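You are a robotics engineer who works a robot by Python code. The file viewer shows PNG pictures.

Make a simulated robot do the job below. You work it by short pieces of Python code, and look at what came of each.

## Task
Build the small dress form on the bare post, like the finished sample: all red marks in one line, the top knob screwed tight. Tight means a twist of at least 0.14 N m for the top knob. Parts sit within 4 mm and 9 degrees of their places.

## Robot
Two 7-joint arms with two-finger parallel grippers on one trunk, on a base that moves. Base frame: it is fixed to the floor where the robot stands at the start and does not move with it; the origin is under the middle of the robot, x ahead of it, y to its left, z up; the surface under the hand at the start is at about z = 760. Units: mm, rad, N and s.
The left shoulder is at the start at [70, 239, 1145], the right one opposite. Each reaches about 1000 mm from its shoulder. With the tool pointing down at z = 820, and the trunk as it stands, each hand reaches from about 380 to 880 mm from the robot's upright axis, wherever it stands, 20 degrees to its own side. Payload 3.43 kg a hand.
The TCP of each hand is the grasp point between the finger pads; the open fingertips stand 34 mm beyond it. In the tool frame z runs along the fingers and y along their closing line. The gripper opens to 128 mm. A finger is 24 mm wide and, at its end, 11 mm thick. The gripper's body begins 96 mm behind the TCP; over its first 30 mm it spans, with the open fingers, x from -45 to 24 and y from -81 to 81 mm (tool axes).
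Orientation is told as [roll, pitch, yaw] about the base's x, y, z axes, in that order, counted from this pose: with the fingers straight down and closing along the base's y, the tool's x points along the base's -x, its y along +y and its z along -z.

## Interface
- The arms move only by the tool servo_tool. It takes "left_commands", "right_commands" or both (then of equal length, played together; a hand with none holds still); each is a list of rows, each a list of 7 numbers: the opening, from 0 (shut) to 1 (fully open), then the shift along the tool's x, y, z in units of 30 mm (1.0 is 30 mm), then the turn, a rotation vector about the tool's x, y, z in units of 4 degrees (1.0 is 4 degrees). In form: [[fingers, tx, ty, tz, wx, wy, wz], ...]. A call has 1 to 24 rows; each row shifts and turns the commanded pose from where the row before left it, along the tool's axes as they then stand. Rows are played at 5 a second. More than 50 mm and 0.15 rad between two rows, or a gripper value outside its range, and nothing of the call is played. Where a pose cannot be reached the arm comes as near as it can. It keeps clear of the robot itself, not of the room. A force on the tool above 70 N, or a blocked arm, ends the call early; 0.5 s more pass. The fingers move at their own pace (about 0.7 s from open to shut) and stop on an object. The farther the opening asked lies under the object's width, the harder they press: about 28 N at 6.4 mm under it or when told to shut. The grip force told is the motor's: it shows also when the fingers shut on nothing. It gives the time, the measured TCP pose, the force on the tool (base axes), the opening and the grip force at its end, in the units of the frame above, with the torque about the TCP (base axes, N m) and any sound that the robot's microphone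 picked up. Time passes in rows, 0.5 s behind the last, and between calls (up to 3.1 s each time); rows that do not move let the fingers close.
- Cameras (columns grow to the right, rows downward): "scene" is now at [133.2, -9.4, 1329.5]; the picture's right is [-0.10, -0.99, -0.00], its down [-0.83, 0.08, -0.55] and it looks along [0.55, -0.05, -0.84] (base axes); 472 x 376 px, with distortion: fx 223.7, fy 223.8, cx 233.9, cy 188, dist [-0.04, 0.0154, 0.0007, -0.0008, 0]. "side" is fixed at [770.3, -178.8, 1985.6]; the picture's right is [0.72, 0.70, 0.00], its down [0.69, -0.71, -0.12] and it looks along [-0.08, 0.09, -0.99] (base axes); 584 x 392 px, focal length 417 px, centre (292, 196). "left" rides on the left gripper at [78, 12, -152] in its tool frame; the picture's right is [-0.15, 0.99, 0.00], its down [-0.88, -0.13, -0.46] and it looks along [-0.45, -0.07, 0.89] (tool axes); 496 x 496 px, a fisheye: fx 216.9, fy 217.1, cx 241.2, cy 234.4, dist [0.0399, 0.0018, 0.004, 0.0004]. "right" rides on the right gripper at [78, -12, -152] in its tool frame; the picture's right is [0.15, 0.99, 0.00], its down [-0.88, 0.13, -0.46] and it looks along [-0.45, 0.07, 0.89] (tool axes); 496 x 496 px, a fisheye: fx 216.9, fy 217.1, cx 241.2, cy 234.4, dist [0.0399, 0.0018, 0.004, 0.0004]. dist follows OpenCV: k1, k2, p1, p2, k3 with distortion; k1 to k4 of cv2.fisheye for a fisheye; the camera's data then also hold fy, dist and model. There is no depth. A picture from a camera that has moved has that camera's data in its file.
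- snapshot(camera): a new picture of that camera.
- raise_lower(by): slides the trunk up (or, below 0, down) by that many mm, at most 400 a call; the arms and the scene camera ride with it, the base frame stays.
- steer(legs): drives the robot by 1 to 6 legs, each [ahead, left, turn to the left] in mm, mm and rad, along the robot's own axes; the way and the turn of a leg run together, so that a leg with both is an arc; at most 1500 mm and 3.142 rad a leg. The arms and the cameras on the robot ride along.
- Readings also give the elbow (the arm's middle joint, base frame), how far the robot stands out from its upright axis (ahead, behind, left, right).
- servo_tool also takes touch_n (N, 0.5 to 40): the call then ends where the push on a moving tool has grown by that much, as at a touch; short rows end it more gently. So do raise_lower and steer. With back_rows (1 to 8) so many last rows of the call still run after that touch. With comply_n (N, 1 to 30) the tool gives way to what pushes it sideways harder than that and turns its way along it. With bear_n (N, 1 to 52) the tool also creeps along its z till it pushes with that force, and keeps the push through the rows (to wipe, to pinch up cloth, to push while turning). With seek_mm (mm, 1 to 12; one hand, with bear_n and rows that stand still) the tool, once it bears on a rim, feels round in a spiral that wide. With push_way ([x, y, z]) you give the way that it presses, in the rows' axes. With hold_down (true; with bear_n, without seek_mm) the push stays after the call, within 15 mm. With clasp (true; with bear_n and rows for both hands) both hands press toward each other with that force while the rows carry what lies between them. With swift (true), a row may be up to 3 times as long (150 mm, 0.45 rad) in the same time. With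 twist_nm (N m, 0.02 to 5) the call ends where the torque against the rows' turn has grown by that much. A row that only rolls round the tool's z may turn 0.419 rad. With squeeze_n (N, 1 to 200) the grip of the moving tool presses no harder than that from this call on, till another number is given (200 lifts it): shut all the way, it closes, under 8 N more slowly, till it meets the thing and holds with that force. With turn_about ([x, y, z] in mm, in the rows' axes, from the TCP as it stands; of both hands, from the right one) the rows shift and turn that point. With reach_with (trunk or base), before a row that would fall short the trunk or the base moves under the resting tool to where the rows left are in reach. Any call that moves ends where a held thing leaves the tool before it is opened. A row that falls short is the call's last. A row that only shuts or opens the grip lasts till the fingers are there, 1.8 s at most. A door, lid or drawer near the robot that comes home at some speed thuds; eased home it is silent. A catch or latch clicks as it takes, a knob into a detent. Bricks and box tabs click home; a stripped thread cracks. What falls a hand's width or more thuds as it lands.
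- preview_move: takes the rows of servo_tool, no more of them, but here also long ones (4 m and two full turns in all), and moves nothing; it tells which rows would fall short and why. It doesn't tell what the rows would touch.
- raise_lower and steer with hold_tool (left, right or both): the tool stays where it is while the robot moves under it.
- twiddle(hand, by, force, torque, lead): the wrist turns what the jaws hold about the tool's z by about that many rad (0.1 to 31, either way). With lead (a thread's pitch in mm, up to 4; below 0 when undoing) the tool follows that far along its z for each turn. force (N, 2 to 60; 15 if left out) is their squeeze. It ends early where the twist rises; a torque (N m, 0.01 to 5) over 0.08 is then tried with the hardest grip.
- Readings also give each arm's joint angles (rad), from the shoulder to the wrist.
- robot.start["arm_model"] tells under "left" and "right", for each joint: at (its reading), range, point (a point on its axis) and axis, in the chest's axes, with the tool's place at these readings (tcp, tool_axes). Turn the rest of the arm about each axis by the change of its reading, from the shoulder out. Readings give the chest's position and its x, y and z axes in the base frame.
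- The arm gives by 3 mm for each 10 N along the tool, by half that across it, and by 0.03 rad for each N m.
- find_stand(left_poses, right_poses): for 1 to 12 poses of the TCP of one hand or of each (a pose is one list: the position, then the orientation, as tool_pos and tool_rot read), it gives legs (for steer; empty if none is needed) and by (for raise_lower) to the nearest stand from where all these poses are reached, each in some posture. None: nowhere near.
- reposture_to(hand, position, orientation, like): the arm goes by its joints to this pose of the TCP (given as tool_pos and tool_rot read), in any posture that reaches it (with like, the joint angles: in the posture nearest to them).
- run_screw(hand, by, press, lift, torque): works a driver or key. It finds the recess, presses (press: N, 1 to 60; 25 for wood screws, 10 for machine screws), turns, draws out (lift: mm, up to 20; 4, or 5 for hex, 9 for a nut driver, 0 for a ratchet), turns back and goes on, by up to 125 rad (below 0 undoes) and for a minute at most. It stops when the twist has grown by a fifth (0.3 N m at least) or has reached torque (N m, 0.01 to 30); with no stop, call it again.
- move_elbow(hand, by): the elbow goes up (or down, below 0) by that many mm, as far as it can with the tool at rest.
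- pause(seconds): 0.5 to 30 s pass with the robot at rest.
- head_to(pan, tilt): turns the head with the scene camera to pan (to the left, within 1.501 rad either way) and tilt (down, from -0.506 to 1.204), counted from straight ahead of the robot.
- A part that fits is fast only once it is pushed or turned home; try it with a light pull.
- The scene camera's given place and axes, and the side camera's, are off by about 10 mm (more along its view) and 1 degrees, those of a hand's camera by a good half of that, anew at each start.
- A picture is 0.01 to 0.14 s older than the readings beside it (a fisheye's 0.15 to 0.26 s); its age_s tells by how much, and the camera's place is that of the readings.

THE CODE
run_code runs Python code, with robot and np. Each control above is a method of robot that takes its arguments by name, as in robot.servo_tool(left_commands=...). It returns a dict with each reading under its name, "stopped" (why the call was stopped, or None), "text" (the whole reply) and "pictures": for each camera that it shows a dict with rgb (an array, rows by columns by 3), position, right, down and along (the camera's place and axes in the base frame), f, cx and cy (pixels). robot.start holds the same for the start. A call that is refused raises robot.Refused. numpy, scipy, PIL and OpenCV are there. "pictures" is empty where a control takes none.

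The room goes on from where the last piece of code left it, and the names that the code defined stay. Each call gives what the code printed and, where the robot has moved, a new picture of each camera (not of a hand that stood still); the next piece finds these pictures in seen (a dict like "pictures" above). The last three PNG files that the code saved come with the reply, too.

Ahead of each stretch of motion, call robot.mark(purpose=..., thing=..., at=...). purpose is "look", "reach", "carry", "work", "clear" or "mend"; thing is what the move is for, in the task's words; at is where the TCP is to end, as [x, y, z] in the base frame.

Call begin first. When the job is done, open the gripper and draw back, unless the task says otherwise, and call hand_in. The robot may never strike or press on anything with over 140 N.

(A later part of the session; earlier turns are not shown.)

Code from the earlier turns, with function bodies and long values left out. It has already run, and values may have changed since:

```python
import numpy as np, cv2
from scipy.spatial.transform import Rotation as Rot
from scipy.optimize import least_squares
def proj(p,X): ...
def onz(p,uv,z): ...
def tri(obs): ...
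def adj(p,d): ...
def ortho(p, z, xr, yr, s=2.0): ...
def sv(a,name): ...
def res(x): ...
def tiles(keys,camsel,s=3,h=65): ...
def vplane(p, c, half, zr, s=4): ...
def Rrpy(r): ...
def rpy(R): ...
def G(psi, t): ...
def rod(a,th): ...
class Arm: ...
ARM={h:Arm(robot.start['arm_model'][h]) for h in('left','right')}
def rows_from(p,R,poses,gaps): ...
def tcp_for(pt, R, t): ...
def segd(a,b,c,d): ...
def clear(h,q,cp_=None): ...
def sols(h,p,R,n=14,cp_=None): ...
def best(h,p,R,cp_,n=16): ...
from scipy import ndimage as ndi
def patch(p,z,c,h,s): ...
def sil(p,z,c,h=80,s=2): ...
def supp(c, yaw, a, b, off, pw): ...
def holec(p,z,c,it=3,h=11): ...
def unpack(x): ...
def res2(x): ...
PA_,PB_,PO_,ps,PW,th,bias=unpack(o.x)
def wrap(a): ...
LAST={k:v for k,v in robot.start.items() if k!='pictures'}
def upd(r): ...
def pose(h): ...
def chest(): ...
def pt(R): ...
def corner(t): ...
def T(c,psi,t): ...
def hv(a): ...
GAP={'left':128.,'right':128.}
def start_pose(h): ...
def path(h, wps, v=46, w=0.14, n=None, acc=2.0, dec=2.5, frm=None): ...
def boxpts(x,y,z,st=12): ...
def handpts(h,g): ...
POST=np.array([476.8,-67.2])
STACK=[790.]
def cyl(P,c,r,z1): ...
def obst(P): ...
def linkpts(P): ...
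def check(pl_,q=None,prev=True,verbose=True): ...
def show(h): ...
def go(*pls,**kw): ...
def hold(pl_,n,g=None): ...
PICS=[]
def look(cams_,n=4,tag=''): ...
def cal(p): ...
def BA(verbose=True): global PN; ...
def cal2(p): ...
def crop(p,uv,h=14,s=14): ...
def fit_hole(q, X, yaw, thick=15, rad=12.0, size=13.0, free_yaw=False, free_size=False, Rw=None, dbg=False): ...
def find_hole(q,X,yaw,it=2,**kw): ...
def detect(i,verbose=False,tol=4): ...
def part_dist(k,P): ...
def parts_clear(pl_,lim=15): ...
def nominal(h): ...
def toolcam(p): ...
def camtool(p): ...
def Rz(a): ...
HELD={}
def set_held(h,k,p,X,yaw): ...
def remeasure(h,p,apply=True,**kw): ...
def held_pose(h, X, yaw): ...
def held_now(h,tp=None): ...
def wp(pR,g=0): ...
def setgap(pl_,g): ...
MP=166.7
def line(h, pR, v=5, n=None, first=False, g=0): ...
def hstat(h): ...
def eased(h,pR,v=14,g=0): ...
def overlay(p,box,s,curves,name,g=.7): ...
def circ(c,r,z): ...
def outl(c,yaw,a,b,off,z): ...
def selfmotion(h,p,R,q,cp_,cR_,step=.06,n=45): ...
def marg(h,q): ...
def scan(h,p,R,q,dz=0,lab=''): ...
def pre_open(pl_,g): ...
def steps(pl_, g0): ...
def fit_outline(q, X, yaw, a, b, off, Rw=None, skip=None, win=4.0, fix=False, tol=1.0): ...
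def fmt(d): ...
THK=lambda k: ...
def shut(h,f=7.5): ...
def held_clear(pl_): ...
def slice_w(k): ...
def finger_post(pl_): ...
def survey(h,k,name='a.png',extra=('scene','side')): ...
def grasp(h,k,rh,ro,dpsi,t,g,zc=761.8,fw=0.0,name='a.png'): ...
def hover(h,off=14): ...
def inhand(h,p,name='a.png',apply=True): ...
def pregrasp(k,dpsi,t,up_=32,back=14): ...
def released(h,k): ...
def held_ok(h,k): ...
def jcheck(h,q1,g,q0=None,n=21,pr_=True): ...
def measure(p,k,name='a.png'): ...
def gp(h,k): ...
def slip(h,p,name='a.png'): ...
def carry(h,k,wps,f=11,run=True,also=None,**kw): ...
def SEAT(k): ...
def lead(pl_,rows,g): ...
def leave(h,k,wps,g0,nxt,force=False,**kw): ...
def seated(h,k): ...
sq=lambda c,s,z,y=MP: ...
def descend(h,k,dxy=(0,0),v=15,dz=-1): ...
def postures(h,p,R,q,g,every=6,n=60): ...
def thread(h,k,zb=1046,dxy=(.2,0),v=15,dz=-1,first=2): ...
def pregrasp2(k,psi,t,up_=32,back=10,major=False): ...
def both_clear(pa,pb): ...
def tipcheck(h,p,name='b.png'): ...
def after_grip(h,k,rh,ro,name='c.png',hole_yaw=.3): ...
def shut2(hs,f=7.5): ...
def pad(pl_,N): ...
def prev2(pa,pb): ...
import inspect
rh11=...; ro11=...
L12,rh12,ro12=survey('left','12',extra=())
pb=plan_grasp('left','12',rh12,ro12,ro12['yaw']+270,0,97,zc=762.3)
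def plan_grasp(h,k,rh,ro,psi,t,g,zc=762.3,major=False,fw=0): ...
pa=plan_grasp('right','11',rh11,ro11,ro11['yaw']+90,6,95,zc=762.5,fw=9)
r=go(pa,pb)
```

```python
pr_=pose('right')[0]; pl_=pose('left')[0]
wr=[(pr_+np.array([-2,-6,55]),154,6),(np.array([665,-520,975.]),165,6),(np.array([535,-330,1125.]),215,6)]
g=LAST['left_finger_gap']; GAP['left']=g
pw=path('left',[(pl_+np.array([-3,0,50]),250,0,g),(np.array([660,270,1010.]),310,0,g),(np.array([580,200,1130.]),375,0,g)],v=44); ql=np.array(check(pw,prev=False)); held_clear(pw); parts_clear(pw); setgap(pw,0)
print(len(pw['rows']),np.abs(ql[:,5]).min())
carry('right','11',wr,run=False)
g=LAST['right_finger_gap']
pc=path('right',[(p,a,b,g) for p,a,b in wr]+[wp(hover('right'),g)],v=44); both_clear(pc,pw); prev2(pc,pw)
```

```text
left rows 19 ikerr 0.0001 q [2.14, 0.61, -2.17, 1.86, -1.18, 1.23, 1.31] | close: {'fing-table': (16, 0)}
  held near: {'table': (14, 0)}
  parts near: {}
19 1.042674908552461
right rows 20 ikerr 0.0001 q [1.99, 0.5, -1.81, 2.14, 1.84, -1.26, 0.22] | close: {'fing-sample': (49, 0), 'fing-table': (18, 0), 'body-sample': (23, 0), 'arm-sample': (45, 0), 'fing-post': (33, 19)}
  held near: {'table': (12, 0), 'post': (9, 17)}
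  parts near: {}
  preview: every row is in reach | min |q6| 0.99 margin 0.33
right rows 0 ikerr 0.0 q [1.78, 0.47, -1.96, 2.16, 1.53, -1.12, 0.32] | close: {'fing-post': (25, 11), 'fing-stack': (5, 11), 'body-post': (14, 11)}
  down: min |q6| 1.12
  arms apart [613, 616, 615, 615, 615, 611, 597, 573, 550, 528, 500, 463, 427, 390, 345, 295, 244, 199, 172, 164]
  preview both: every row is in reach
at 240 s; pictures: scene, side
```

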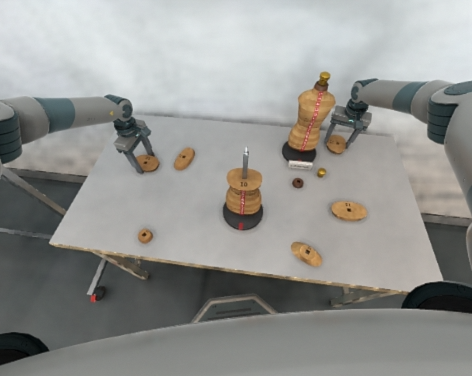

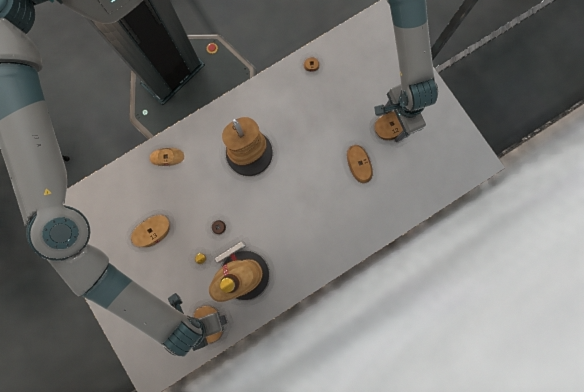

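```python
wr=[(pr_+np.array([-2,-6,55]),154,6),(np.array([665,-520,980.]),165,6),(np.array([535,-330,1138.]),215,6)]
L,d=carry('right','11',wr,also=pw)
tipcheck('right',L['right'])
```

```text
right rows 20 ikerr 0.0001 q [1.99, 0.5, -1.81, 2.14, 1.84, -1.26, 0.22] | close: {'fing-sample': (49, 0), 'fing-table': (18, 0), 'body-sample': (23, 0), 'arm-sample': (45, 0), 'fing-post': (33, 19)}
  held near: {'table': (13, 0), 'post': (9, 17)}
  parts near: {}
  preview: every row is in reach | min |q6| 0.99 margin 0.33
right rows 0 ikerr 0.0 q [1.78, 0.47, -1.96, 2.16, 1.53, -1.12, 0.32] | close: {'fing-post': (25, 11), 'fing-stack': (5, 11), 'body-post': (14, 11)}
  down: min |q6| 1.12
right t 245.6 stop None tcp [ 475.8  -61.9 1134.8] psi,t,roll 256.62 5.62 0.11 corner [ 473.7  -70.3 1099.8] 
   F [1.2, 0.3, -1.4] M [0.01, -0.02, 0.03] gap 75.7 grip 10.8 q [1.98, 0.5, -1.79, 2.14, 1.85, -1.28, 0.24] elbow [431.9, -419.3, 1429.7] chest [6.1, 0.8, 1278.8]
   text: ["left joints allow a turn about the tool's z of: [4.363, -1.92]", "right joints allow a turn about the tool's z of: [3.316, -3.316]"]
   off aim [ 1.5  1.9 -4.2] [-0.2   0.16 -0.21]
left t 245.6 stop None tcp [ 579.   200.2 1129.2] psi,t,roll 15.27 0.17 -0.06 corner [ 579.3  200.3 1095.2] 
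   F [-0.2, -0.1, -0.4] M [0.02, 0.0, 0.0] gap 76.3 grip 10.7 q [2.15, 0.61, -2.16, 1.87, -1.16, 1.24, 1.31] elbow [385.7, 462.9, 1464.0] chest [6.1, 0.8, 1278.8]
   text: ["left joints allow a turn about the tool's z of: [4.363, -1.92]", "right joints allow a turn about the tool's z of: [3.316, -3.316]"]
   off aim [-1.   0.2 -0.8] [0.01 0.18 0.27]
   hole-post [1.4 1.7] bottom z 1094.3 yaw 166.5 lean [0.01 0.23]
  slip of the digit [0.   0.02] match 0.99
  hole by camera data [ 481.2  -63.  1110.9] by reading [ 481.3  -63.6 1109.3]
at 246 s; pictures: scene, right, left, side, a.png, b.png
```

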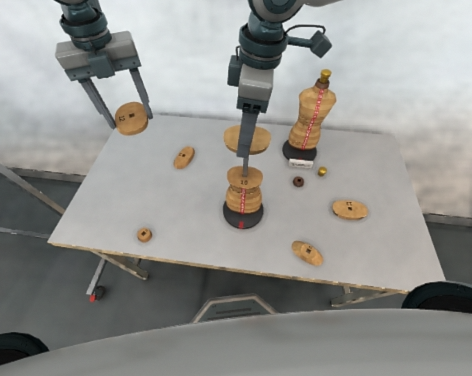

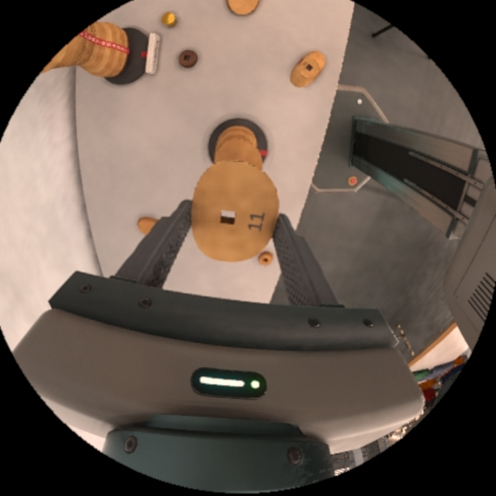

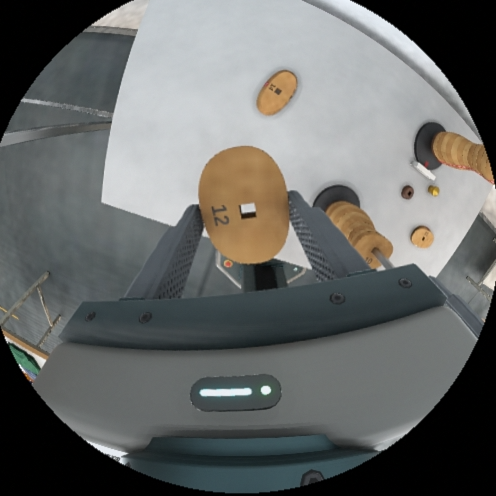

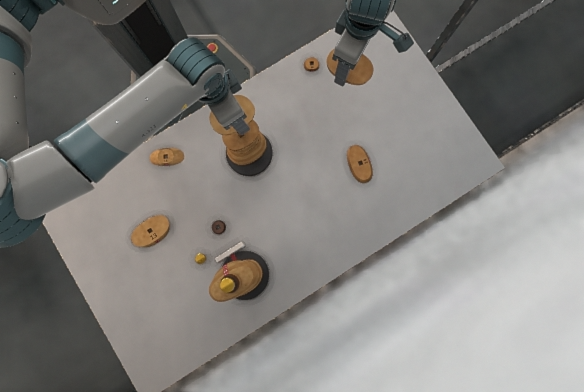

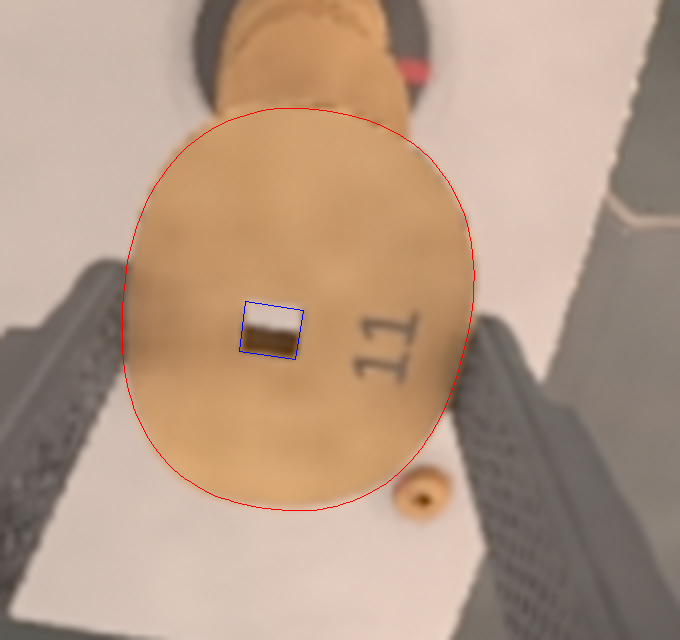

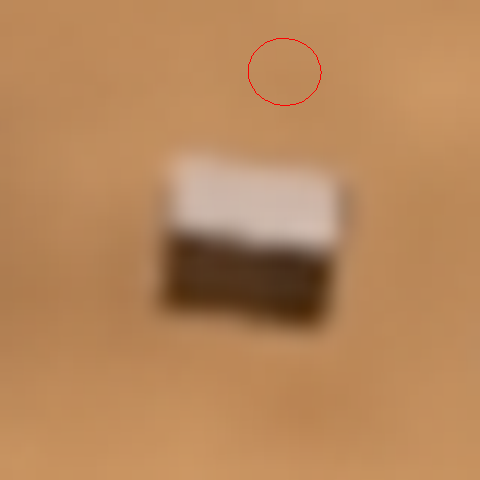

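```python
ok=thread('right','11',dxy=(.2,.1)); print(ok)
print(seated('right','11'))
```

```text
right t 248.1 stop None tcp [ 475.   -62.7 1089.2] psi,t,roll 257.21 5.84 -0.23 corner [ 473.3  -71.  1054.2] 
   F [1.5, 1.7, 0.8] M [0.05, -0.09, 0.03] gap 75.7 grip 11.1 q [1.91, 0.5, -1.83, 2.17, 1.73, -1.23, 0.27] elbow [443.1, -415.9, 1400.0] chest [6.4, 1.3, 1278.8]
   text: ["right joints allow a turn about the tool's z of: [2.793, -3.316]"]
   off aim [0.5 1.  2.7] [-0.09 -0.37  0.38]
   hole-post [0.8 1.1] bottom z 1048.7 yaw 167.1 lean [-0.37  0.09]
right t 250.2 stop None tcp [ 474.5  -62.9 1004.6] psi,t,roll 256.67 6.19 0.06 corner [472.6 -70.9 969.5] 
   F [2.2, 2.9, 1.9] M [0.04, -0.04, -0.01] gap 75.7 grip 10.8 q [1.76, 0.48, -1.91, 2.17, 1.53, -1.17, 0.33] elbow [459.8, -410.5, 1342.3] chest [6.4, 0.8, 1279.0]
   text: ["right joints allow a turn about the tool's z of: [2.618, -3.316]"]
   off aim [-0.   0.8 -0.9] [ 0.31 -0.17 -0.16]
   hole-post [0.2 1. ] bottom z 964.1 yaw 166.5 lean [-0.17 -0.31]
True
  slip of the digit [-0.05  0.03] match 0.97
seated True
True
at 250 s; pictures: scene, right, side, b.png
```

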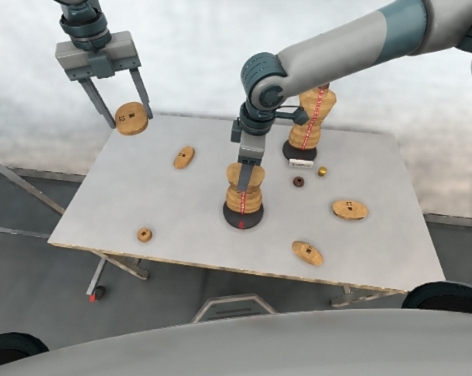

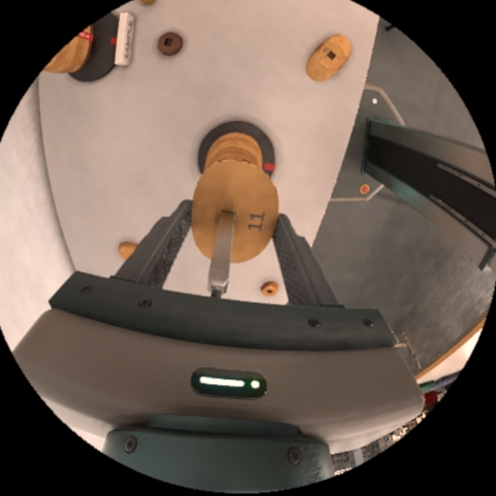

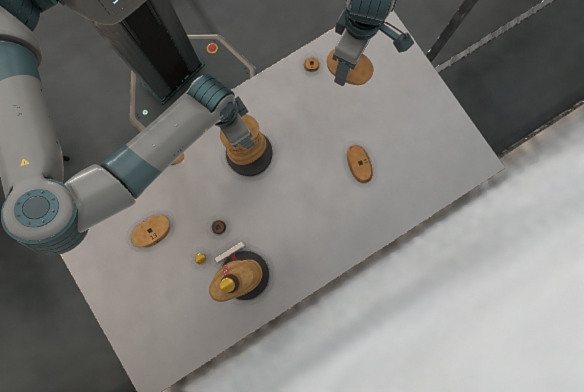

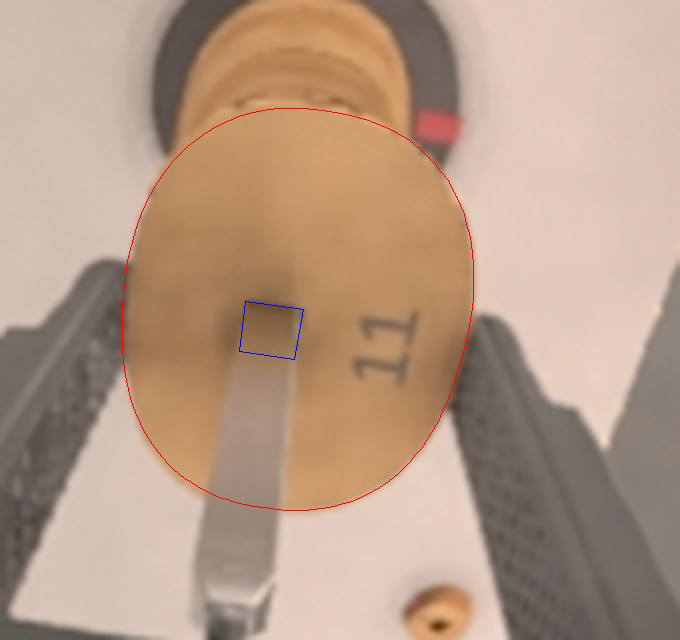

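```python
def swap_plan(ho,k_old,wps,g0,hi,wl=(),delay=4,v=46):
    # one hand lets go and leaves, the other brings its slice over the post
    STACK[0]=SEAT(k_old)+15; GAP[ho]=g0
    pr=path(ho,wps,v=v); steps(pr,g0); pre_open(pr,g0)
    Hs=HELD.pop(ho,None)
    qs=np.array(check(pr,prev=False)); parts_clear(pr); finger_post(pr); print('  min q6',np.abs(qs[:,5]).min().round(2))
    g=LAST[hi+'_finger_gap']; GAP[hi]=g; hov=hover(hi)
    pc=path(hi,[(p,a,b,g) for p,a,b in wl]+[wp(hov,g)],v=40); q2=np.array(check(pc,prev=False)); held_clear(pc); setgap(pc,0); print('  min q6',np.abs(q2[:,5]).min().round(2),'margin',round(min(marg(hi,q) for q in q2),2))
    seat=held_pose(hi,np.r_[POST,SEAT(HELD[hi]['k'])+HELD[hi]['th']] if HELD[hi]['k'].isdigit() else np.r_[POST,SEAT(17)+HELD[hi]['th']],MP)
    dn=dict(h=hi,poses=[(hov[0]+(seat[0]-hov[0])*u,hov[1]) for u in np.linspace(0,1,12)],gaps=[g]*12,rows=[]); q3=np.array(check(dn,q=q2[-1],prev=False)); print('  down margin',round(min(marg(hi,q) for q in q3),2))
    lead(pc,[[0,0,0,0,0,0,0]]*delay,0)
    both_clear(pr,pc); prev2(pr,pc); print(len(pr['rows']),len(pc['rows']))
    if Hs: HELD[ho]=Hs
    return pr,pc,qs[-1],seat
p0=pose('right')[0]
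pg=pregrasp('13',270,0); print(pg,slice_w('13'),PA_[12:17],PB_[12:17],PO_[12:17])
wps=[(p0+np.array([0,-4,32]),256.7,6,97),(p0+np.array([-20,-110,40]),257,3,97),(np.array([440,-400,900.]),258,0,pg[3]),pg]
pr,pc,qe,seat=swap_plan('right','11',wps,97,'left',wl=[(np.array([520,60,1143.]),408,0)])
# the later carry of 13 and the reach to 15
cp_,cR_=chest(); A=ARM['right']; q=qe
for p,a in [((438,-430,850),260),((445,-330,1050),310),((465,-200,1135),380),((478,-65,1135),436.7),((478,-65,1030),436.7),((440,-140,1080),430),((340,-240,900),412),((312,-247,796),408.3)]:
    q,e=A.ik(np.array(p,float),G(a,0),q,cp_,cR_,it=60); print(p,a,round(e,3),q.round(2),round(marg('right',q),2))
```

```text
(array([ 439.6572097, -430.7297839,  824.8      ]), 258.27702322509737, 0, 94) (np.float64(74.14905761567924), np.float64(1.890292276666976)) [53.51213372 59.5673083  51.19518665 23.58263296 19.14138678] [37.07452881 32.67022147 26.87178965 20.83129038 18.6158383 ] [ 1.89029228  0.16880918 -2.38765833 -1.76589243 -0.10520737]
right rows 14 ikerr 0.0001 q [1.56, 1.21, -2.23, 2.02, 1.24, -0.98, -0.45] | close: {'fing-post': (35, 0), 'fing-stack': (-12, 0), 'body-post': (12, 0), 'fing-table': (29, 13)}
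  parts near: {}
[(12, -12), (30, 6), (39, 25), (62, 34), (91, 64), (125, 98), (157, 134), (186, 171), (214, 191), (244, 210), (272, 226), (292, 242)]
  min q6 0.98
left rows 10 ikerr 0.0 q [2.28, 0.0, -2.13, 1.86, -0.9, 0.96, 2.76] | close: {'fing-other': (-40, 9), 'body-other': (-69, 8), 'fing-post': (32, 9), 'cam-other': (-2, 9), 'arm-other': (20, 9)}
  held near: {'post': (12, 8)}
  min q6 0.96 margin 0.24
left rows 0 ikerr 0.0 q [2.14, -0.1, -2.3, 1.89, -1.07, 0.74, 2.88] | close: {'fing-post': (26, 11), 'fing-other': (-41, 1), 'body-other': (-73, 1), 'cam-other': (-29, 10), 'arm-other': (-79, 11), 'fing-stack': (2, 11), 'body-post': (24, 11)}
  down margin 0.12
  arms apart [179, 176, 194, 234, 262, 277, 288, 295, 298, 296, 293, 279, 268, 264]
  preview both: every row is in reach
14 14
(438, -430, 850) 260 0.0 [ 1.61  1.24 -2.22  2.06  1.27 -1.03 -0.49] 0.35
(445, -330, 1050) 310 0.0 [ 1.99  1.13 -2.07  2.29  1.63 -1.37 -1.16] 0.22
(465, -200, 1135) 380 0.0 [ 2.04  0.79 -1.87  2.23  1.85 -1.41 -2.13] 0.29
(478, -65, 1135) 436.7 0.0 [ 1.93  0.46 -1.74  2.08  1.85 -1.41 -2.91] 0.09
(478, -65, 1030) 436.7 0.0 [ 1.78  0.44 -1.86  2.11  1.63 -1.3  -2.85] 0.16
(440, -140, 1080) 430 0.0 [ 1.89  0.65 -1.84  2.3   1.72 -1.35 -2.76] 0.22
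(340, -240, 900) 412 0.042 [ 1.71  0.81 -2.35  2.49  1.08 -1.09 -2.29] 0.02
(312, -247, 796) 408.3 0.0 [ 1.42  0.8  -2.4   2.41  0.72 -1.1  -2.1 ] 0.1
at 250 s; pictures: scene, side
```

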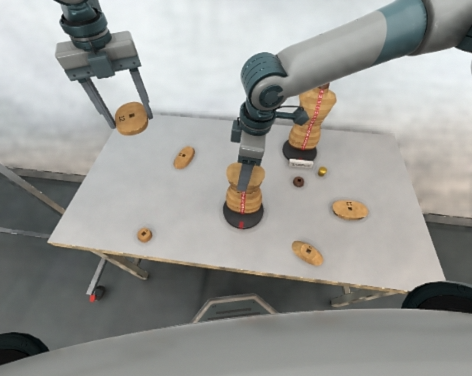

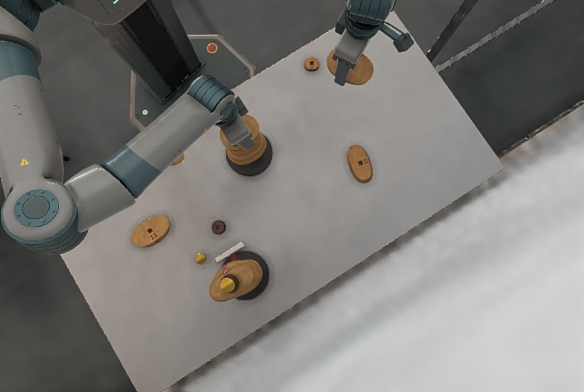

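```python
released('right','11')
robot.mark(purpose='carry',thing='slice 12',at=[float(v) for v in seat[0]])
r=go(pr,pc,squeeze_n=11); hstat('left')
L=look(['left'],tag='hover 12'); d=slip('left',L['left'],name='b.png')
L13,rh13,ro13=survey('right','13')
```

```text
right t 255.6 stop None tcp [ 438.2 -432.5  826.5] psi,t,roll 258.15 -0.29 0.06 corner [ 438.3 -432.   792.5] 
   F [-0.1, -0.1, 0.4] M [0.01, -0.01, 0.03] gap 96.5 grip 0.0 q [1.5, 1.22, -2.15, 2.03, 1.22, -1.02, -0.45] elbow [237.2, -633.0, 1248.9] chest [4.1, -3.4, 1279.5]
   text: ["left joints allow a turn about the tool's z of: [5.934, -0.698]", "right joints allow a turn about the tool's z of: [3.491, -2.618]"]
   off aim [-1.5 -1.8  1.7] [-0.27  0.11 -0.13]
left t 255.6 stop None tcp [ 474.4  -64.7 1134.2] psi,t,roll 76.35 -0.06 0.17 corner [ 474.5  -64.8 1100.2] 
   F [-0.8, -0.1, -0.1] M [-0.01, 0.01, -0.02] gap 76.3 grip 10.3 q [2.29, 0.01, -2.14, 1.88, -0.9, 0.95, 2.76] elbow [404.1, 218.6, 1547.0] chest [4.1, -3.4, 1279.5]
   text: ["left joints allow a turn about the tool's z of: [5.934, -0.698]", "right joints allow a turn about the tool's z of: [3.491, -2.618]"]
   off aim [-0.2  0.9 -0. ] [ 0.16 -0.22 -0.11]
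   hole-post [-0.1  0.9] bottom z 1098.5 yaw 166.6 lean [-0.25 -0.15]
  slip of the digit [ 0.33 -0.79] match 0.97
hole {'X': [438.05, -428.38, 773.31], 'yaw': -11.17, 'size': 12.6, 'sig': 0.75, 'rel': 0.05, 'n': 374} LM [ 437.8 -430.3  773.3]
rim {'C': [437.91, -428.72, 773.31], 'yaw': -11.74, 'a': 59.26, 'b': 32.82, 'med': 0.2, 'n': 90} off -0.1 -0.4 model -11.7 59.6 32.7 0.2
at 256 s; pictures: scene, right, left, side, b.png, a.png
```

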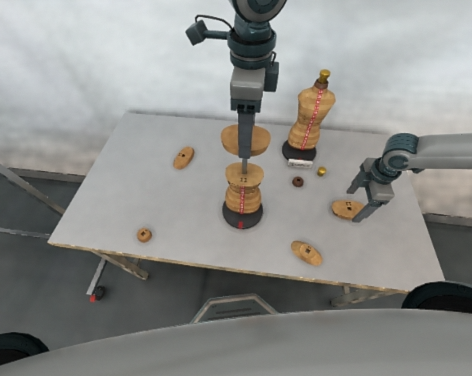

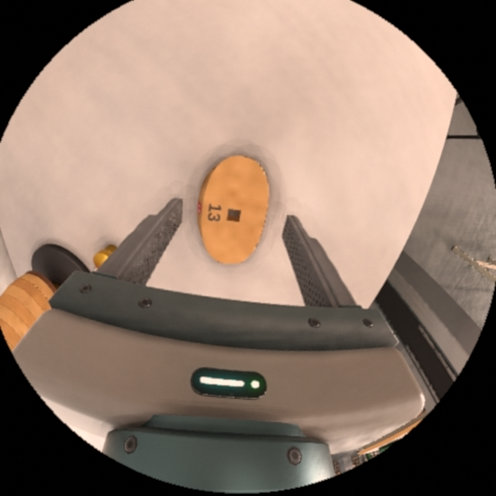

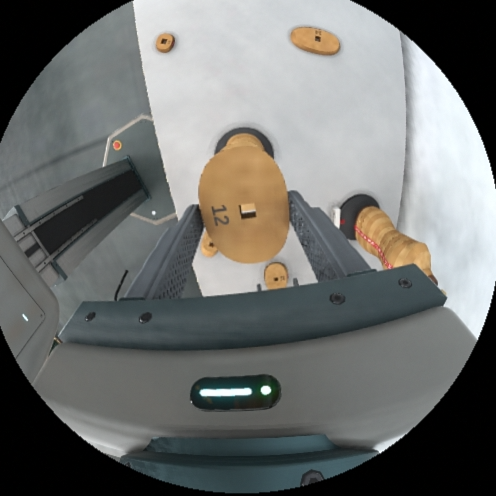

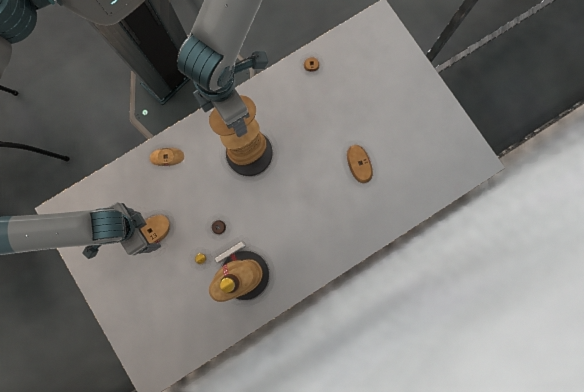

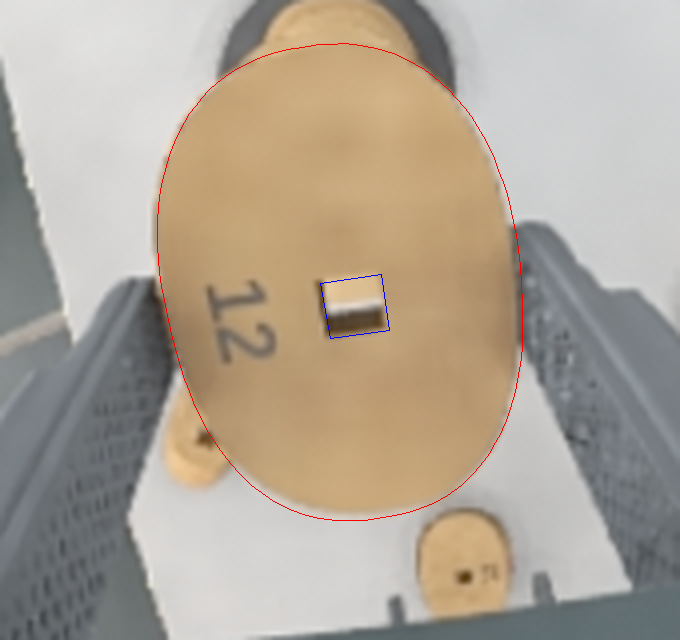

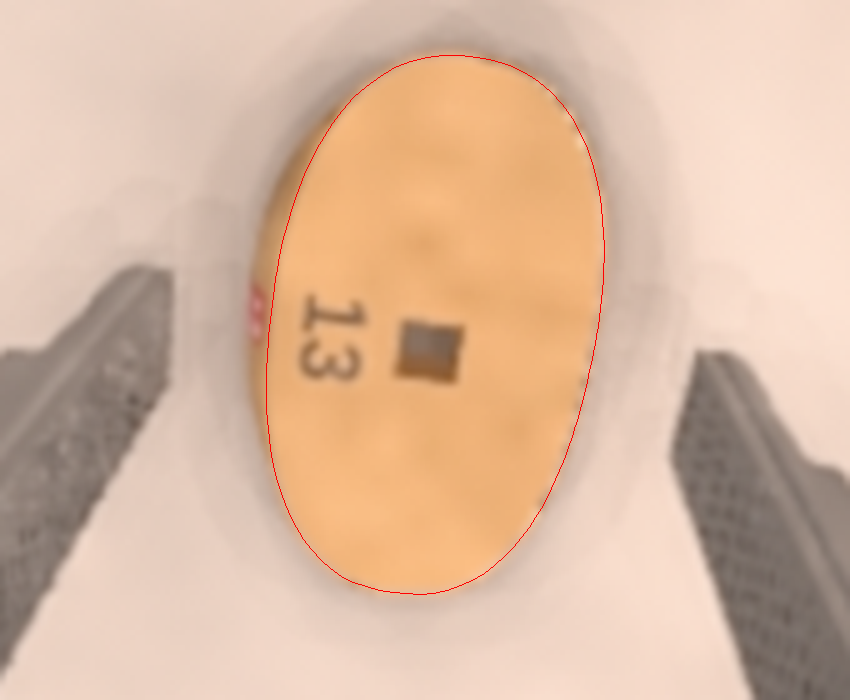

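```python
def refit(h,pic,name='a.png',apply=False,prior=(3,3,4,6,6,4)):
    # 6-dof shift of the held slice against its grip picture: rim edges and the digit
    H=HELD[h]; p0_=gp(h,H['k']); c0,c1=toolcam(p0_),toolcam(pic)
    rim=outl((0,0),0,*H['ab'],0)[:-1]; nrm=np.roll(rim,-1,0)-np.roll(rim,1,0); nrm=np.c_[nrm[:,1],-nrm[:,0],0*nrm[:,0]]; nrm/=np.linalg.norm(nrm,axis=1)[:,None]
    if np.mean(np.sum(nrm*(rim-rim.mean(0)),1))<0: nrm=-nrm
    s=np.arange(-6,6.01,.2)
    def samp(im,c,P):
        uv=proj(c,P.reshape(-1,3)); return np.stack([ndi.map_coordinates(im[...,j],[uv[:,1],uv[:,0]],order=1) for j in range(im.shape[2])],-1).reshape(P.shape[:-1]+(im.shape[2],))
    def edges(p,c):
        im=np.asarray(p['rgb'],float); P=H['X']+(rim[:,None]+nrm[:,None]*s[None,:,None])@H['R'].T; v=samp(im,c,P); sat=(v[...,0]-v[...,2])/(v.sum(-1)+30)
        a,b=sat[:,:8].mean(1),sat[:,-8:].mean(1); e=s[0]+.2*np.clip((sat-b[:,None])/(a-b+1e-9)[:,None],0,1).sum(1); return e,(a-b)>.1
    e0,k0=edges(p0_,c0); e1,k1=edges(pic,c1); m=k0&k1&(abs(rim[:,1])>20 if H['ab'][0]>35 else True)
    P0=rim+nrm*e0[:,None]*0; uv1=proj(c1,H['X']+(rim+nrm*(e1-e0)[:,None])@H['R'].T); t_=proj(c1,H['X']+(np.roll(rim,-1,0))@H['R'].T)-proj(c1,H['X']+np.roll(rim,1,0)@H['R'].T); n2=np.c_[t_[:,1],-t_[:,0]]; n2/=np.linalg.norm(n2,axis=1)[:,None]
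    b=H['ab'][1]+H['ab'][2]; U,V=np.meshgrid(np.arange(9.5,b-4.5,.5),np.arange(-12,12,.5)); D=np.c_[U.ravel(),V.ravel(),0*U.ravel()]
    Y=[(lambda y:(ndi.gaussian_filter(y,.5)-ndi.gaussian_filter(y,2.5))[...,None])(np.asarray(p['rgb'],float)@[.3,.59,.11]) for p in(p0_,pic)]
    nz=lambda w:(w-w.mean())/w.std(); d0=nz(samp(Y[0],c0,H['X']+D@H['R'].T)[:,0])
    mv=lambda x,P:H['X']+(P@Rot.from_rotvec(np.radians(x[3:])).as_matrix().T+x[:3])@H['R'].T
    def f(x): return np.r_[np.sum((proj(c1,mv(x,rim))-uv1)*n2,1)[m]/.3,(nz(samp(Y[1],c1,mv(x,D))[:,0])-d0)*np.sqrt(300/len(D)),x/np.array(prior)]
    o=least_squares(f,np.full(6,.01),loss='soft_l1',diff_step=None); C=np.linalg.inv(o.jac.T@o.jac)
    print('  shift (mark, side, up)',o.x[:3].round(2),'turn',o.x[3:].round(2),'sd',np.sqrt(np.diag(C)).round(2),'n',m.sum(),'rms',np.sqrt(np.mean(o.fun[:m.sum()]**2)).round(2))
    sq=np.array([[1,1,0],[1,-1,0],[-1,-1,0],[-1,1,0],[1,1,0]])*6.3
    overlay(c1,(160,135,330,295),5,[(mv(o.x,np.vstack([rim,rim[:1]])),(255,0,0)),(mv(o.x,sq),(0,0,255))],name)
    return o.x
x12=refit('left',L['left'])
print(HELD['left']['R'].round(2))
```

```text
shift (mark, side, up) [ 0.68  0.2  -2.07] turn [0.31 2.19 0.15] sd [0.08 0.11 0.32 0.37 0.51 0.24] n 76 rms 3.62
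[[-0. -1. -0.]
 [-1.  0. -0.]
 [ 0.  0. -1.]]
at 256 s; pictures: a.png
```

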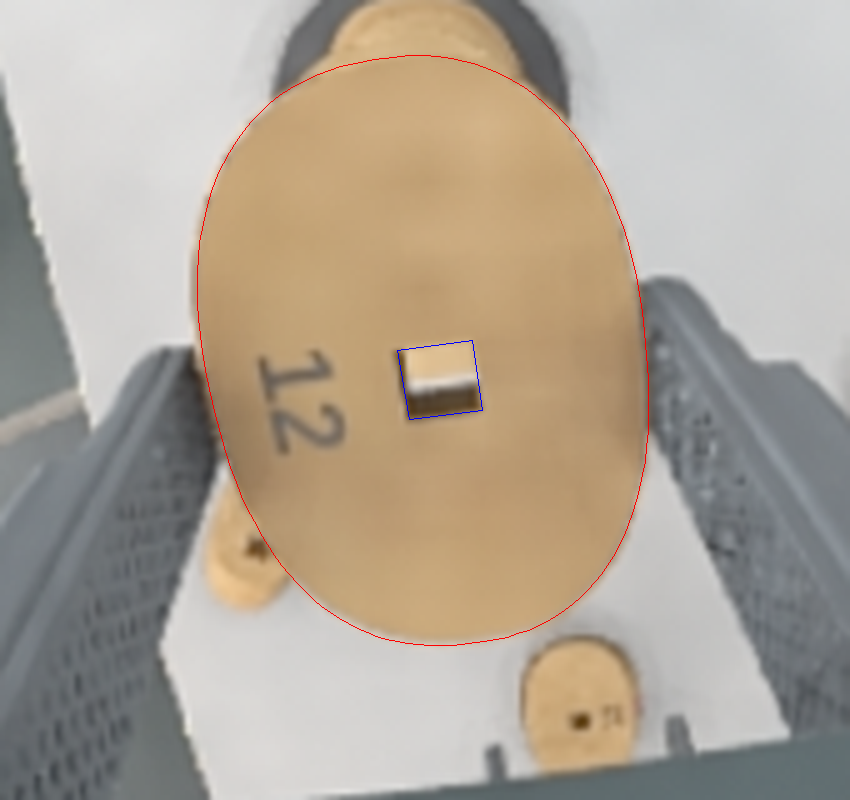

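```python
src=inspect.getsource(refit).replace("o=least_squares(f,np.full(6,.01),loss='soft_l1',diff_step=None); C=","o=least_squares(f,np.full(6,.01),loss='soft_l1'); idx=np.where(m)[0]; m[idx[abs(o.fun[:len(idx)])>2]]=False; o=least_squares(f,o.x,loss='soft_l1'); C=")
exec(src)
x12=refit('left',L['left'])
Lb=look(['left'],n=6,tag='hover 12b'); x12b=refit('left',Lb['left'])
def apply_shift(h,x,ft=1.0):
    H=HELD[h]; H['X0'],H['R0']=H['X'].copy(),H['R'].copy()
    H['Xn']=H['X']+H['R']@x[:3]; H['Rn']=H['R']@Rot.from_rotvec(np.radians(x[3:])*ft).as_matrix()
print({k:(v if k!='pic' else None) for k,v in HELD['left'].items()})
```

```text
shift (mark, side, up) [ 0.86  0.5  -1.83] turn [-0.36  3.35 -0.19] sd [0.07 0.1  0.3  0.35 0.5  0.23] n 61 rms 0.84
  shift (mark, side, up) [ 0.84  0.46 -1.82] turn [-0.3   3.2  -0.15] sd [0.07 0.1  0.3  0.35 0.5  0.23] n 62 rms 0.9
{'k': '12', 'X': array([ 1.5676334 ,  5.07294576, 20.70517475]), 'R': array([[-4.20230141e-03, -9.99987667e-01, -2.64697847e-03],
       [-9.99990978e-01,  4.20392883e-03, -6.09556836e-04],
       [ 6.20677027e-04,  2.64439304e-03, -9.99996311e-01]]), 'th': 15.0, 'ab': (np.float64(53.78447390305982), np.float64(37.087585231748136), np.float64(2.2526575784843343))}
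at 256 s; pictures: a.png
```

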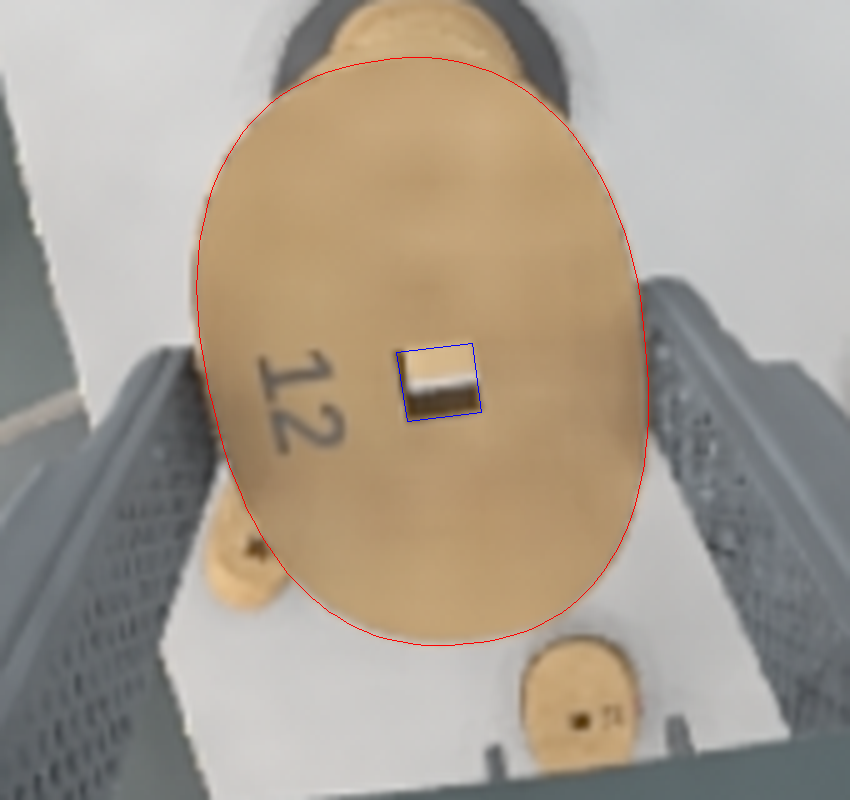

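```python
for i in range(1,17):
    print(i,'mark side bottom/top',round(PO_[i-1]+PB_[i-1],1),round(PO_[i]+PB_[i],1),'back',round(PB_[i-1]-PO_[i-1],1),round(PB_[i]-PO_[i],1),'ends',round(PA_[i-1],1),round(PA_[i],1),
      'slopes',np.degrees(np.arctan(np.array([PO_[i-1]+PB_[i-1]-PO_[i]-PB_[i],PB_[i-1]-PO_[i-1]-PB_[i]+PO_[i],PA_[i-1]-PA_[i]])/15)).round(0))
for p in PICS:
    if p['cam'] in('left','right') and p['tag'].split()[:1] and p['tag'].split()[0] in('grip','hover','seat'):
        s=p['state']; h=p['cam']; print(p['tag'],h,round(s.get('time',0),1) if 'time' in s else '',s[h+'_finger_gap'],s[h+'_gripper_force'],np.round(s[h+'_tool_pos'],0))
```

```text
1 mark side bottom/top 39.8 38.0 back 41.5 42.6 ends 54.6 56.6 slopes [ 7. -4. -7.]
2 mark side bottom/top 38.0 38.6 back 42.6 44.0 ends 56.6 56.7 slopes [-2. -5. -0.]
3 mark side bottom/top 38.6 37.9 back 44.0 41.6 ends 56.7 54.5 slopes [2. 9. 8.]
4 mark side bottom/top 37.9 37.2 back 41.6 37.6 ends 54.5 50.5 slopes [ 3. 15. 15.]
5 mark side bottom/top 37.2 33.4 back 37.6 33.5 ends 50.5 45.3 slopes [15. 15. 19.]
6 mark side bottom/top 33.4 31.0 back 33.5 30.4 ends 45.3 41.9 slopes [ 9. 12. 13.]
7 mark side bottom/top 31.0 30.3 back 30.4 28.3 ends 41.9 40.7 slopes [3. 8. 5.]
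8 mark side bottom/top 30.3 34.1 back 28.3 28.4 ends 40.7 41.2 slopes [-14.  -1.  -2.]
9 mark side bottom/top 34.1 37.4 back 28.4 29.3 ends 41.2 46.2 slopes [-12.  -3. -18.]
10 mark side bottom/top 37.4 41.5 back 29.3 31.7 ends 46.2 47.4 slopes [-15.  -9.  -4.]
11 mark side bottom/top 41.5 41.8 back 31.7 33.1 ends 47.4 50.2 slopes [ -1.  -5. -11.]
12 mark side bottom/top 41.8 39.0 back 33.1 35.2 ends 50.2 53.5 slopes [ 11.  -8. -12.]
13 mark side bottom/top 39.0 32.8 back 35.2 32.5 ends 53.5 59.6 slopes [ 22.  10. -22.]
14 mark side bottom/top 32.8 24.5 back 32.5 29.3 ends 59.6 51.2 slopes [29. 12. 29.]
15 mark side bottom/top 24.5 19.1 back 29.3 22.6 ends 51.2 23.6 slopes [20. 24. 61.]
16 mark side bottom/top 19.1 18.5 back 22.6 18.7 ends 23.6 19.1 slopes [ 2. 14. 16.]
grip collar left  23.8 0.1 [816. 263. 799.]
grip collar 2 left  31.7 5.5 [870. 297. 797.]
hover collar left  31.6 7.9 [ 489.   -9. 1136.]
grip plate left  108.9 5.9 [890. 215. 793.]
hover plate left  109.1 8.4 [ 468.  -64. 1132.]
grip 1 left  80.2 6.0 [596. 280. 795.]
hover 1 left  79.8 10.4 [ 484.  -53. 1135.]
seat 1 left  79.7 10.2 [486. -54. 854.]
grip 2 left  81.1 6.9 [506. 134. 796.]
hover 2 left  81.0 10.7 [ 486.  -53. 1136.]
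grip 4 left  77.9 7.3 [935. 337. 797.]
grip 3 right  80.9 6.9 [ 446. -243.  797.]
hover 3 right  80.5 10.7 [ 480.  -75. 1136.]
seat 3 right  80.5 10.4 [481. -76. 888.]
hover 4 left  77.8 10.2 [ 486.  -51. 1134.]
seat 4 left  77.8 10.4 [486. -52. 900.]
grip 5 left  73.1 7.0 [363.  45. 796.]
hover 5 left  72.9 10.4 [ 484.  -54. 1137.]
seat 5 left  72.5 9.8 [484. -55. 914.]
grip 6 left  66.2 6.0 [629. -26. 796.]
hover 6 left  65.6 10.1 [ 482.  -53. 1139.]
seat 6 left  65.6 10.3 [484. -54. 929.]
grip 8 left  60.8 4.8 [817. 396. 799.]
grip 7 right  59.8 7.6 [ 652. -193.  798.]
hover 7 right  59.6 10.9 [ 474.  -70. 1137.]
seat 7 right  59.6 10.9 [478. -70. 946.]
hover 8 left  60.6 10.9 [ 479.  -59. 1136.]
seat 8 left  60.4 9.8 [480. -58. 961.]
grip 9 left  65.9 6.3 [642. 392. 799.]
grip 10 right  96.1 4.6 [ 590. -517.  800.]
hover 9 left  65.7 10.3 [ 477.  -61. 1141.]
seat 9 left  65.7 10.9 [479. -61. 977.]
hover 10 right  95.5 10.3 [ 480.  -65. 1138.]
seat 10 right  95.5 10.4 [479. -65. 992.]
grip 11 right  75.8 6.9 [ 748. -498.  798.]
grip 12 left  77.9 5.0 [734. 296. 795.]
hover 11 right  75.7 10.8 [ 476.  -62. 1135.]
seat 11 right  75.7 10.8 [ 474.  -63. 1005.]
hover 12 left  76.3 10.3 [ 474.  -65. 1134.]
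hover 12b left  76.3 10.3 [ 474.  -65. 1134.]
at 256 s; pictures: none, as the robot has not moved
```

```python
H=HELD['left']; H12=dict(H); x=(x12+x12b)/2
H['X']=H12['X']+H12['R']@x[:3]; H['R']=H12['R']@Rot.from_rotvec(np.radians(x[3:])*np.array([.5,.9,.5])).as_matrix()
hstat('left'); tp=held_pose('left',np.r_[POST+(.2,.1),1046+15],MP); print(tp[0].round(1),np.round(pt(tp[1]),1))
pl=line('left',tp,v=5,first=2); qq=check(pl); 
sp=held_pose('left',np.r_[POST+(.2,.1),SEAT('12')+15],MP); pl2=line('left',sp,v=12,first=2); qq=check(pl2)
```

```text
hole-post [-1.1  0.7] bottom z 1096.7 yaw 166.5 lean [-3.15  0.37]
[ 476.9  -65.4 1083.7] [76.5  0.3]
left rows 11 ikerr 0.0 q [2.19, -0.02, -2.19, 1.84, -0.93, 0.92, 2.75] | close: {'fing-post': (-4, 10)}
  preview: every row is in reach
left rows 10 ikerr 0.0 q [2.11, -0.07, -2.27, 1.85, -1.02, 0.81, 2.8] | close: {'fing-post': (-4, 9), 'fing-stack': (3, 9), 'body-post': (26, 9)}
  preview: every row is in reach
at 256 s; pictures: scene, side
```

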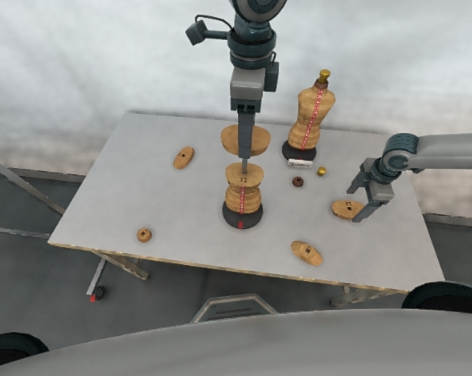

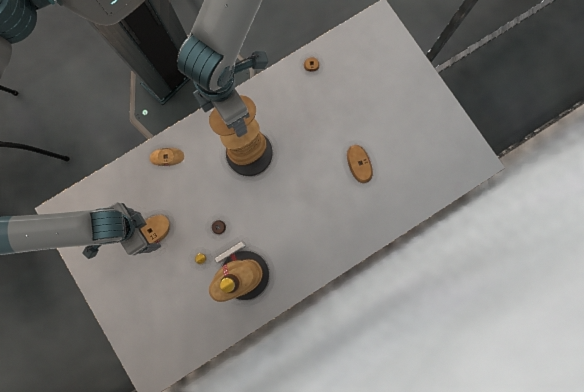

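```python
robot.mark(purpose='carry',thing='slice 12',at=[float(v) for v in sp[0]])
ok=thread('left','12',dxy=(.2,.1),dz=-4); print(ok)
Ls=look(['left'],tag='seat 12'); Hn=HELD['left']; HELD['left']=H12
xs=refit('left',Ls['left']); HELD['left']=Hn
print(LAST['left_ft_force'],LAST['left_finger_gap'])
```

```text
left t 258.3 stop None tcp [ 477.5  -68.2 1084.6] psi,t,roll 76.22 0.4 -2.98 corner [ 476.   -67.1 1050.6] 
   F [1.7, -0.9, 0.4] M [0.01, -0.08, 0.0] gap 75.9 grip 10.1 q [2.2, -0.02, -2.18, 1.86, -0.93, 0.91, 2.75] elbow [424.5, 205.7, 1517.2] chest [4.6, -3.6, 1279.5]
   text: ["left joints allow a turn about the tool's z of: [5.934, -0.698]"]
   off aim [ 0.6 -2.8  0.9] [-0.07  0.02 -0.32]
   hole-post [ 0.8 -2.7] bottom z 1046.9 yaw 166.4 lean [0.02 0.07]
left t 260.1 stop None tcp [ 476.4  -65.6 1018.1] psi,t,roll 76.68 0.4 -2.92 corner [474.9 -64.5 984.1] 
   F [2.9, -4.2, 10.9] M [0.0, 0.1, -0.07] gap 75.9 grip 9.4 q [2.12, -0.07, -2.28, 1.86, -1.02, 0.79, 2.81] elbow [443.2, 183.2, 1484.9] chest [3.2, -3.9, 1279.9]
   text: ["left joints allow a turn about the tool's z of: [5.934, -0.524]"]
   off aim [-0.5 -0.2  3.4] [-0.09 -0.04  0.14]
   hole-post [-0.3 -0.1] bottom z 980.4 yaw 166.8 lean [-0.04  0.09]
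True
  shift (mark, side, up) [ 0.64  0.15 -0.91] turn [-0.86  2.25 -0.75] sd [0.08 0.11 0.34 0.44 0.61 0.23] n 47 rms 0.8
[2.9, -4.2, 10.9] 75.9
at 260 s; pictures: scene, left, side, a.png
```

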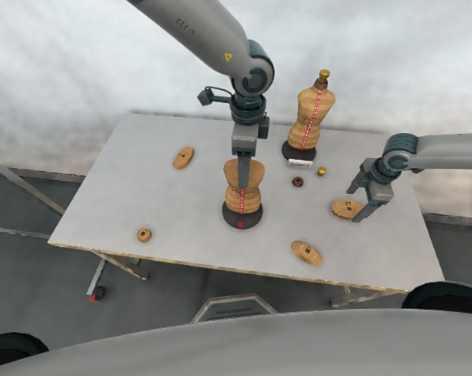

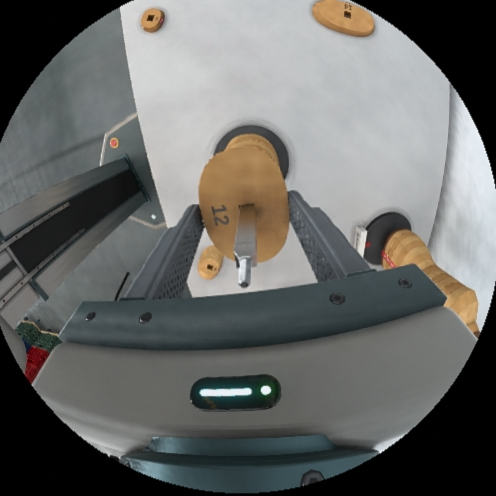

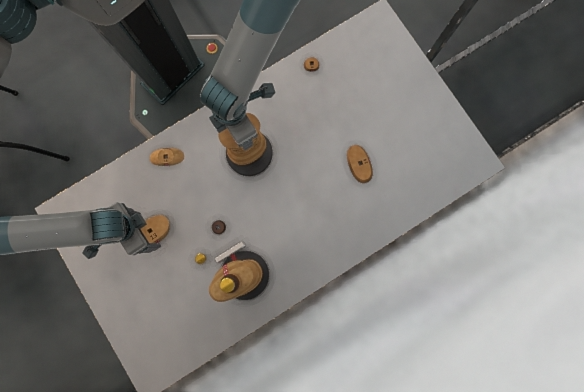

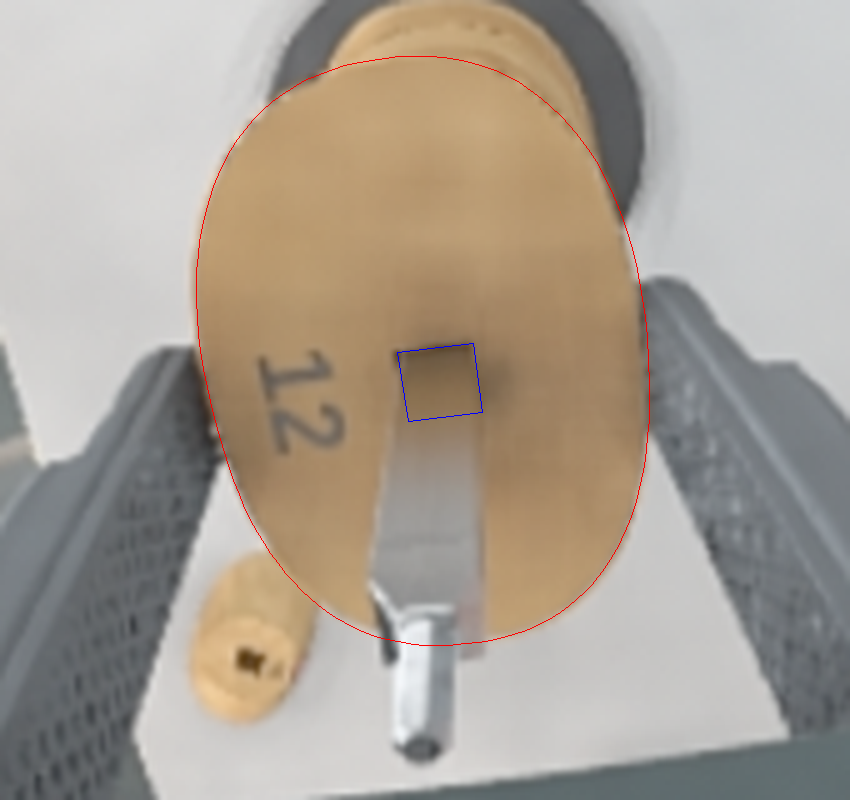

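```python
p0=pose('left')[0]; STACK[0]=SEAT('12')+15
pg=pregrasp('14',270,0); print(pg,slice_w('14'))
GAP['left']=97
wps=[(p0+np.array([2,4,34]),436.7,0,97),(p0+np.array([30,110,42]),430,0,97),(np.array([700,145,900.]),345,0,pg[3]),pg]
pl=path('left',wps); steps(pl,97); pre_open(pl,97); Hs=HELD.pop('left'); qs=np.array(check(pl,prev=False)); parts_clear(pl); finger_post(pl); print(len(pl['rows']),np.abs(qs[:,5]).min())
for (p,R) in pl['poses']: print(p.round(0),np.round(pt(R),0),end=' | ')
pa=plan_grasp('right','13',rh13,ro13,ro13['yaw']+270,0,96.5,zc=761.3); print(pa['poses'][-1][0])
lead(pa,[[96.5/128,0,0,0,0,0,0]]*(len(pl['rows'])-len(pa['rows'])),96.5); prev2(pl,pa); print(pa['rows'][-5:])
```

```text
(array([741.29670554, 141.38004505, 824.8       ]), 333.035018725968, 0, 85) (np.float64(65.34044294115992), np.float64(0.16880918080194363))
left rows 19 ikerr 0.0 q [1.48, 0.21, -2.15, 0.93, -1.26, 1.04, 0.2] | close: {'fing-post': (36, 0), 'fing-stack': (-14, 0), 'body-post': (25, 0), 'fing-table': (29, 18)}
  parts near: {}
[(25, -14), (36, 3), (39, 24), (63, 30), (94, 57), (115, 80), (129, 95), (142, 108), (155, 119), (166, 128), (173, 136), (179, 146)]
19 0.7970419426867347
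[ 476.  -66. 1018.] [77.  0.] | [ 477.  -65. 1036.] [77.  0.] | [ 484.  -39. 1056.] [76.  0.] | [ 493.    4. 1059.] [74.  0.] | [ 507.   46. 1060.] [70.  0.] | [ 530.   71. 1055.] [62.  1.] | [ 548.   88. 1047.] [54.  1.] | [ 564.  100. 1036.] [46.  1.] | [ 580.  111. 1024.] [39.  1.] | [ 596.  119. 1011.] [31.  1.] | [611. 127. 997.] [23.  1.] | [627. 133. 981.] [15.  1.] | [644. 138. 964.] [8. 1.] | [662. 142. 945.] [-0.  1.] | [680. 144. 923.] [-8.  1.] | [702. 145. 898.] [-16.   0.] | [724. 144. 860.] [-22.   0.] | [736. 142. 834.] [-26.   0.] | [741. 141. 825.] [-27.   0.] |   parts near: {'13': (np.float64(11.3), 4)}
[ 440.12055721 -428.51455147  795.3       ]
  preview both: every row is in reach
[[0.75390625, -0.019094256176352624, -0.006632899882511273, 0.1311364983459209, 0.0018184603614886535, -0.009008549998588432, -0.0035660549515427143], [0.75390625, -0.042772789224173796, -0.014897236842319325, 0.2950859742111313, 0.004083333198822264, -0.020267593032109055, -0.00802780155127844], [0.75390625, -0.04705208991879405, -0.01648551095190729, 0.3279449246851297, 0.004523706136522392, -0.0225168780122141, -0.008926546740613335], [0.75390625, -0.02977680407582644, -0.010503095924968009, 0.20993514925146756, 0.0028878014709177702, -0.014409327516652241, -0.005716717619204621], [0.75390625, -0.011085530893585343, -0.003927228525051844, 0.07873766611397058, 0.0010814416084889982, -0.005403201146375617, -0.0021445177172485235]]
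at 260 s; pictures: scene, side
```

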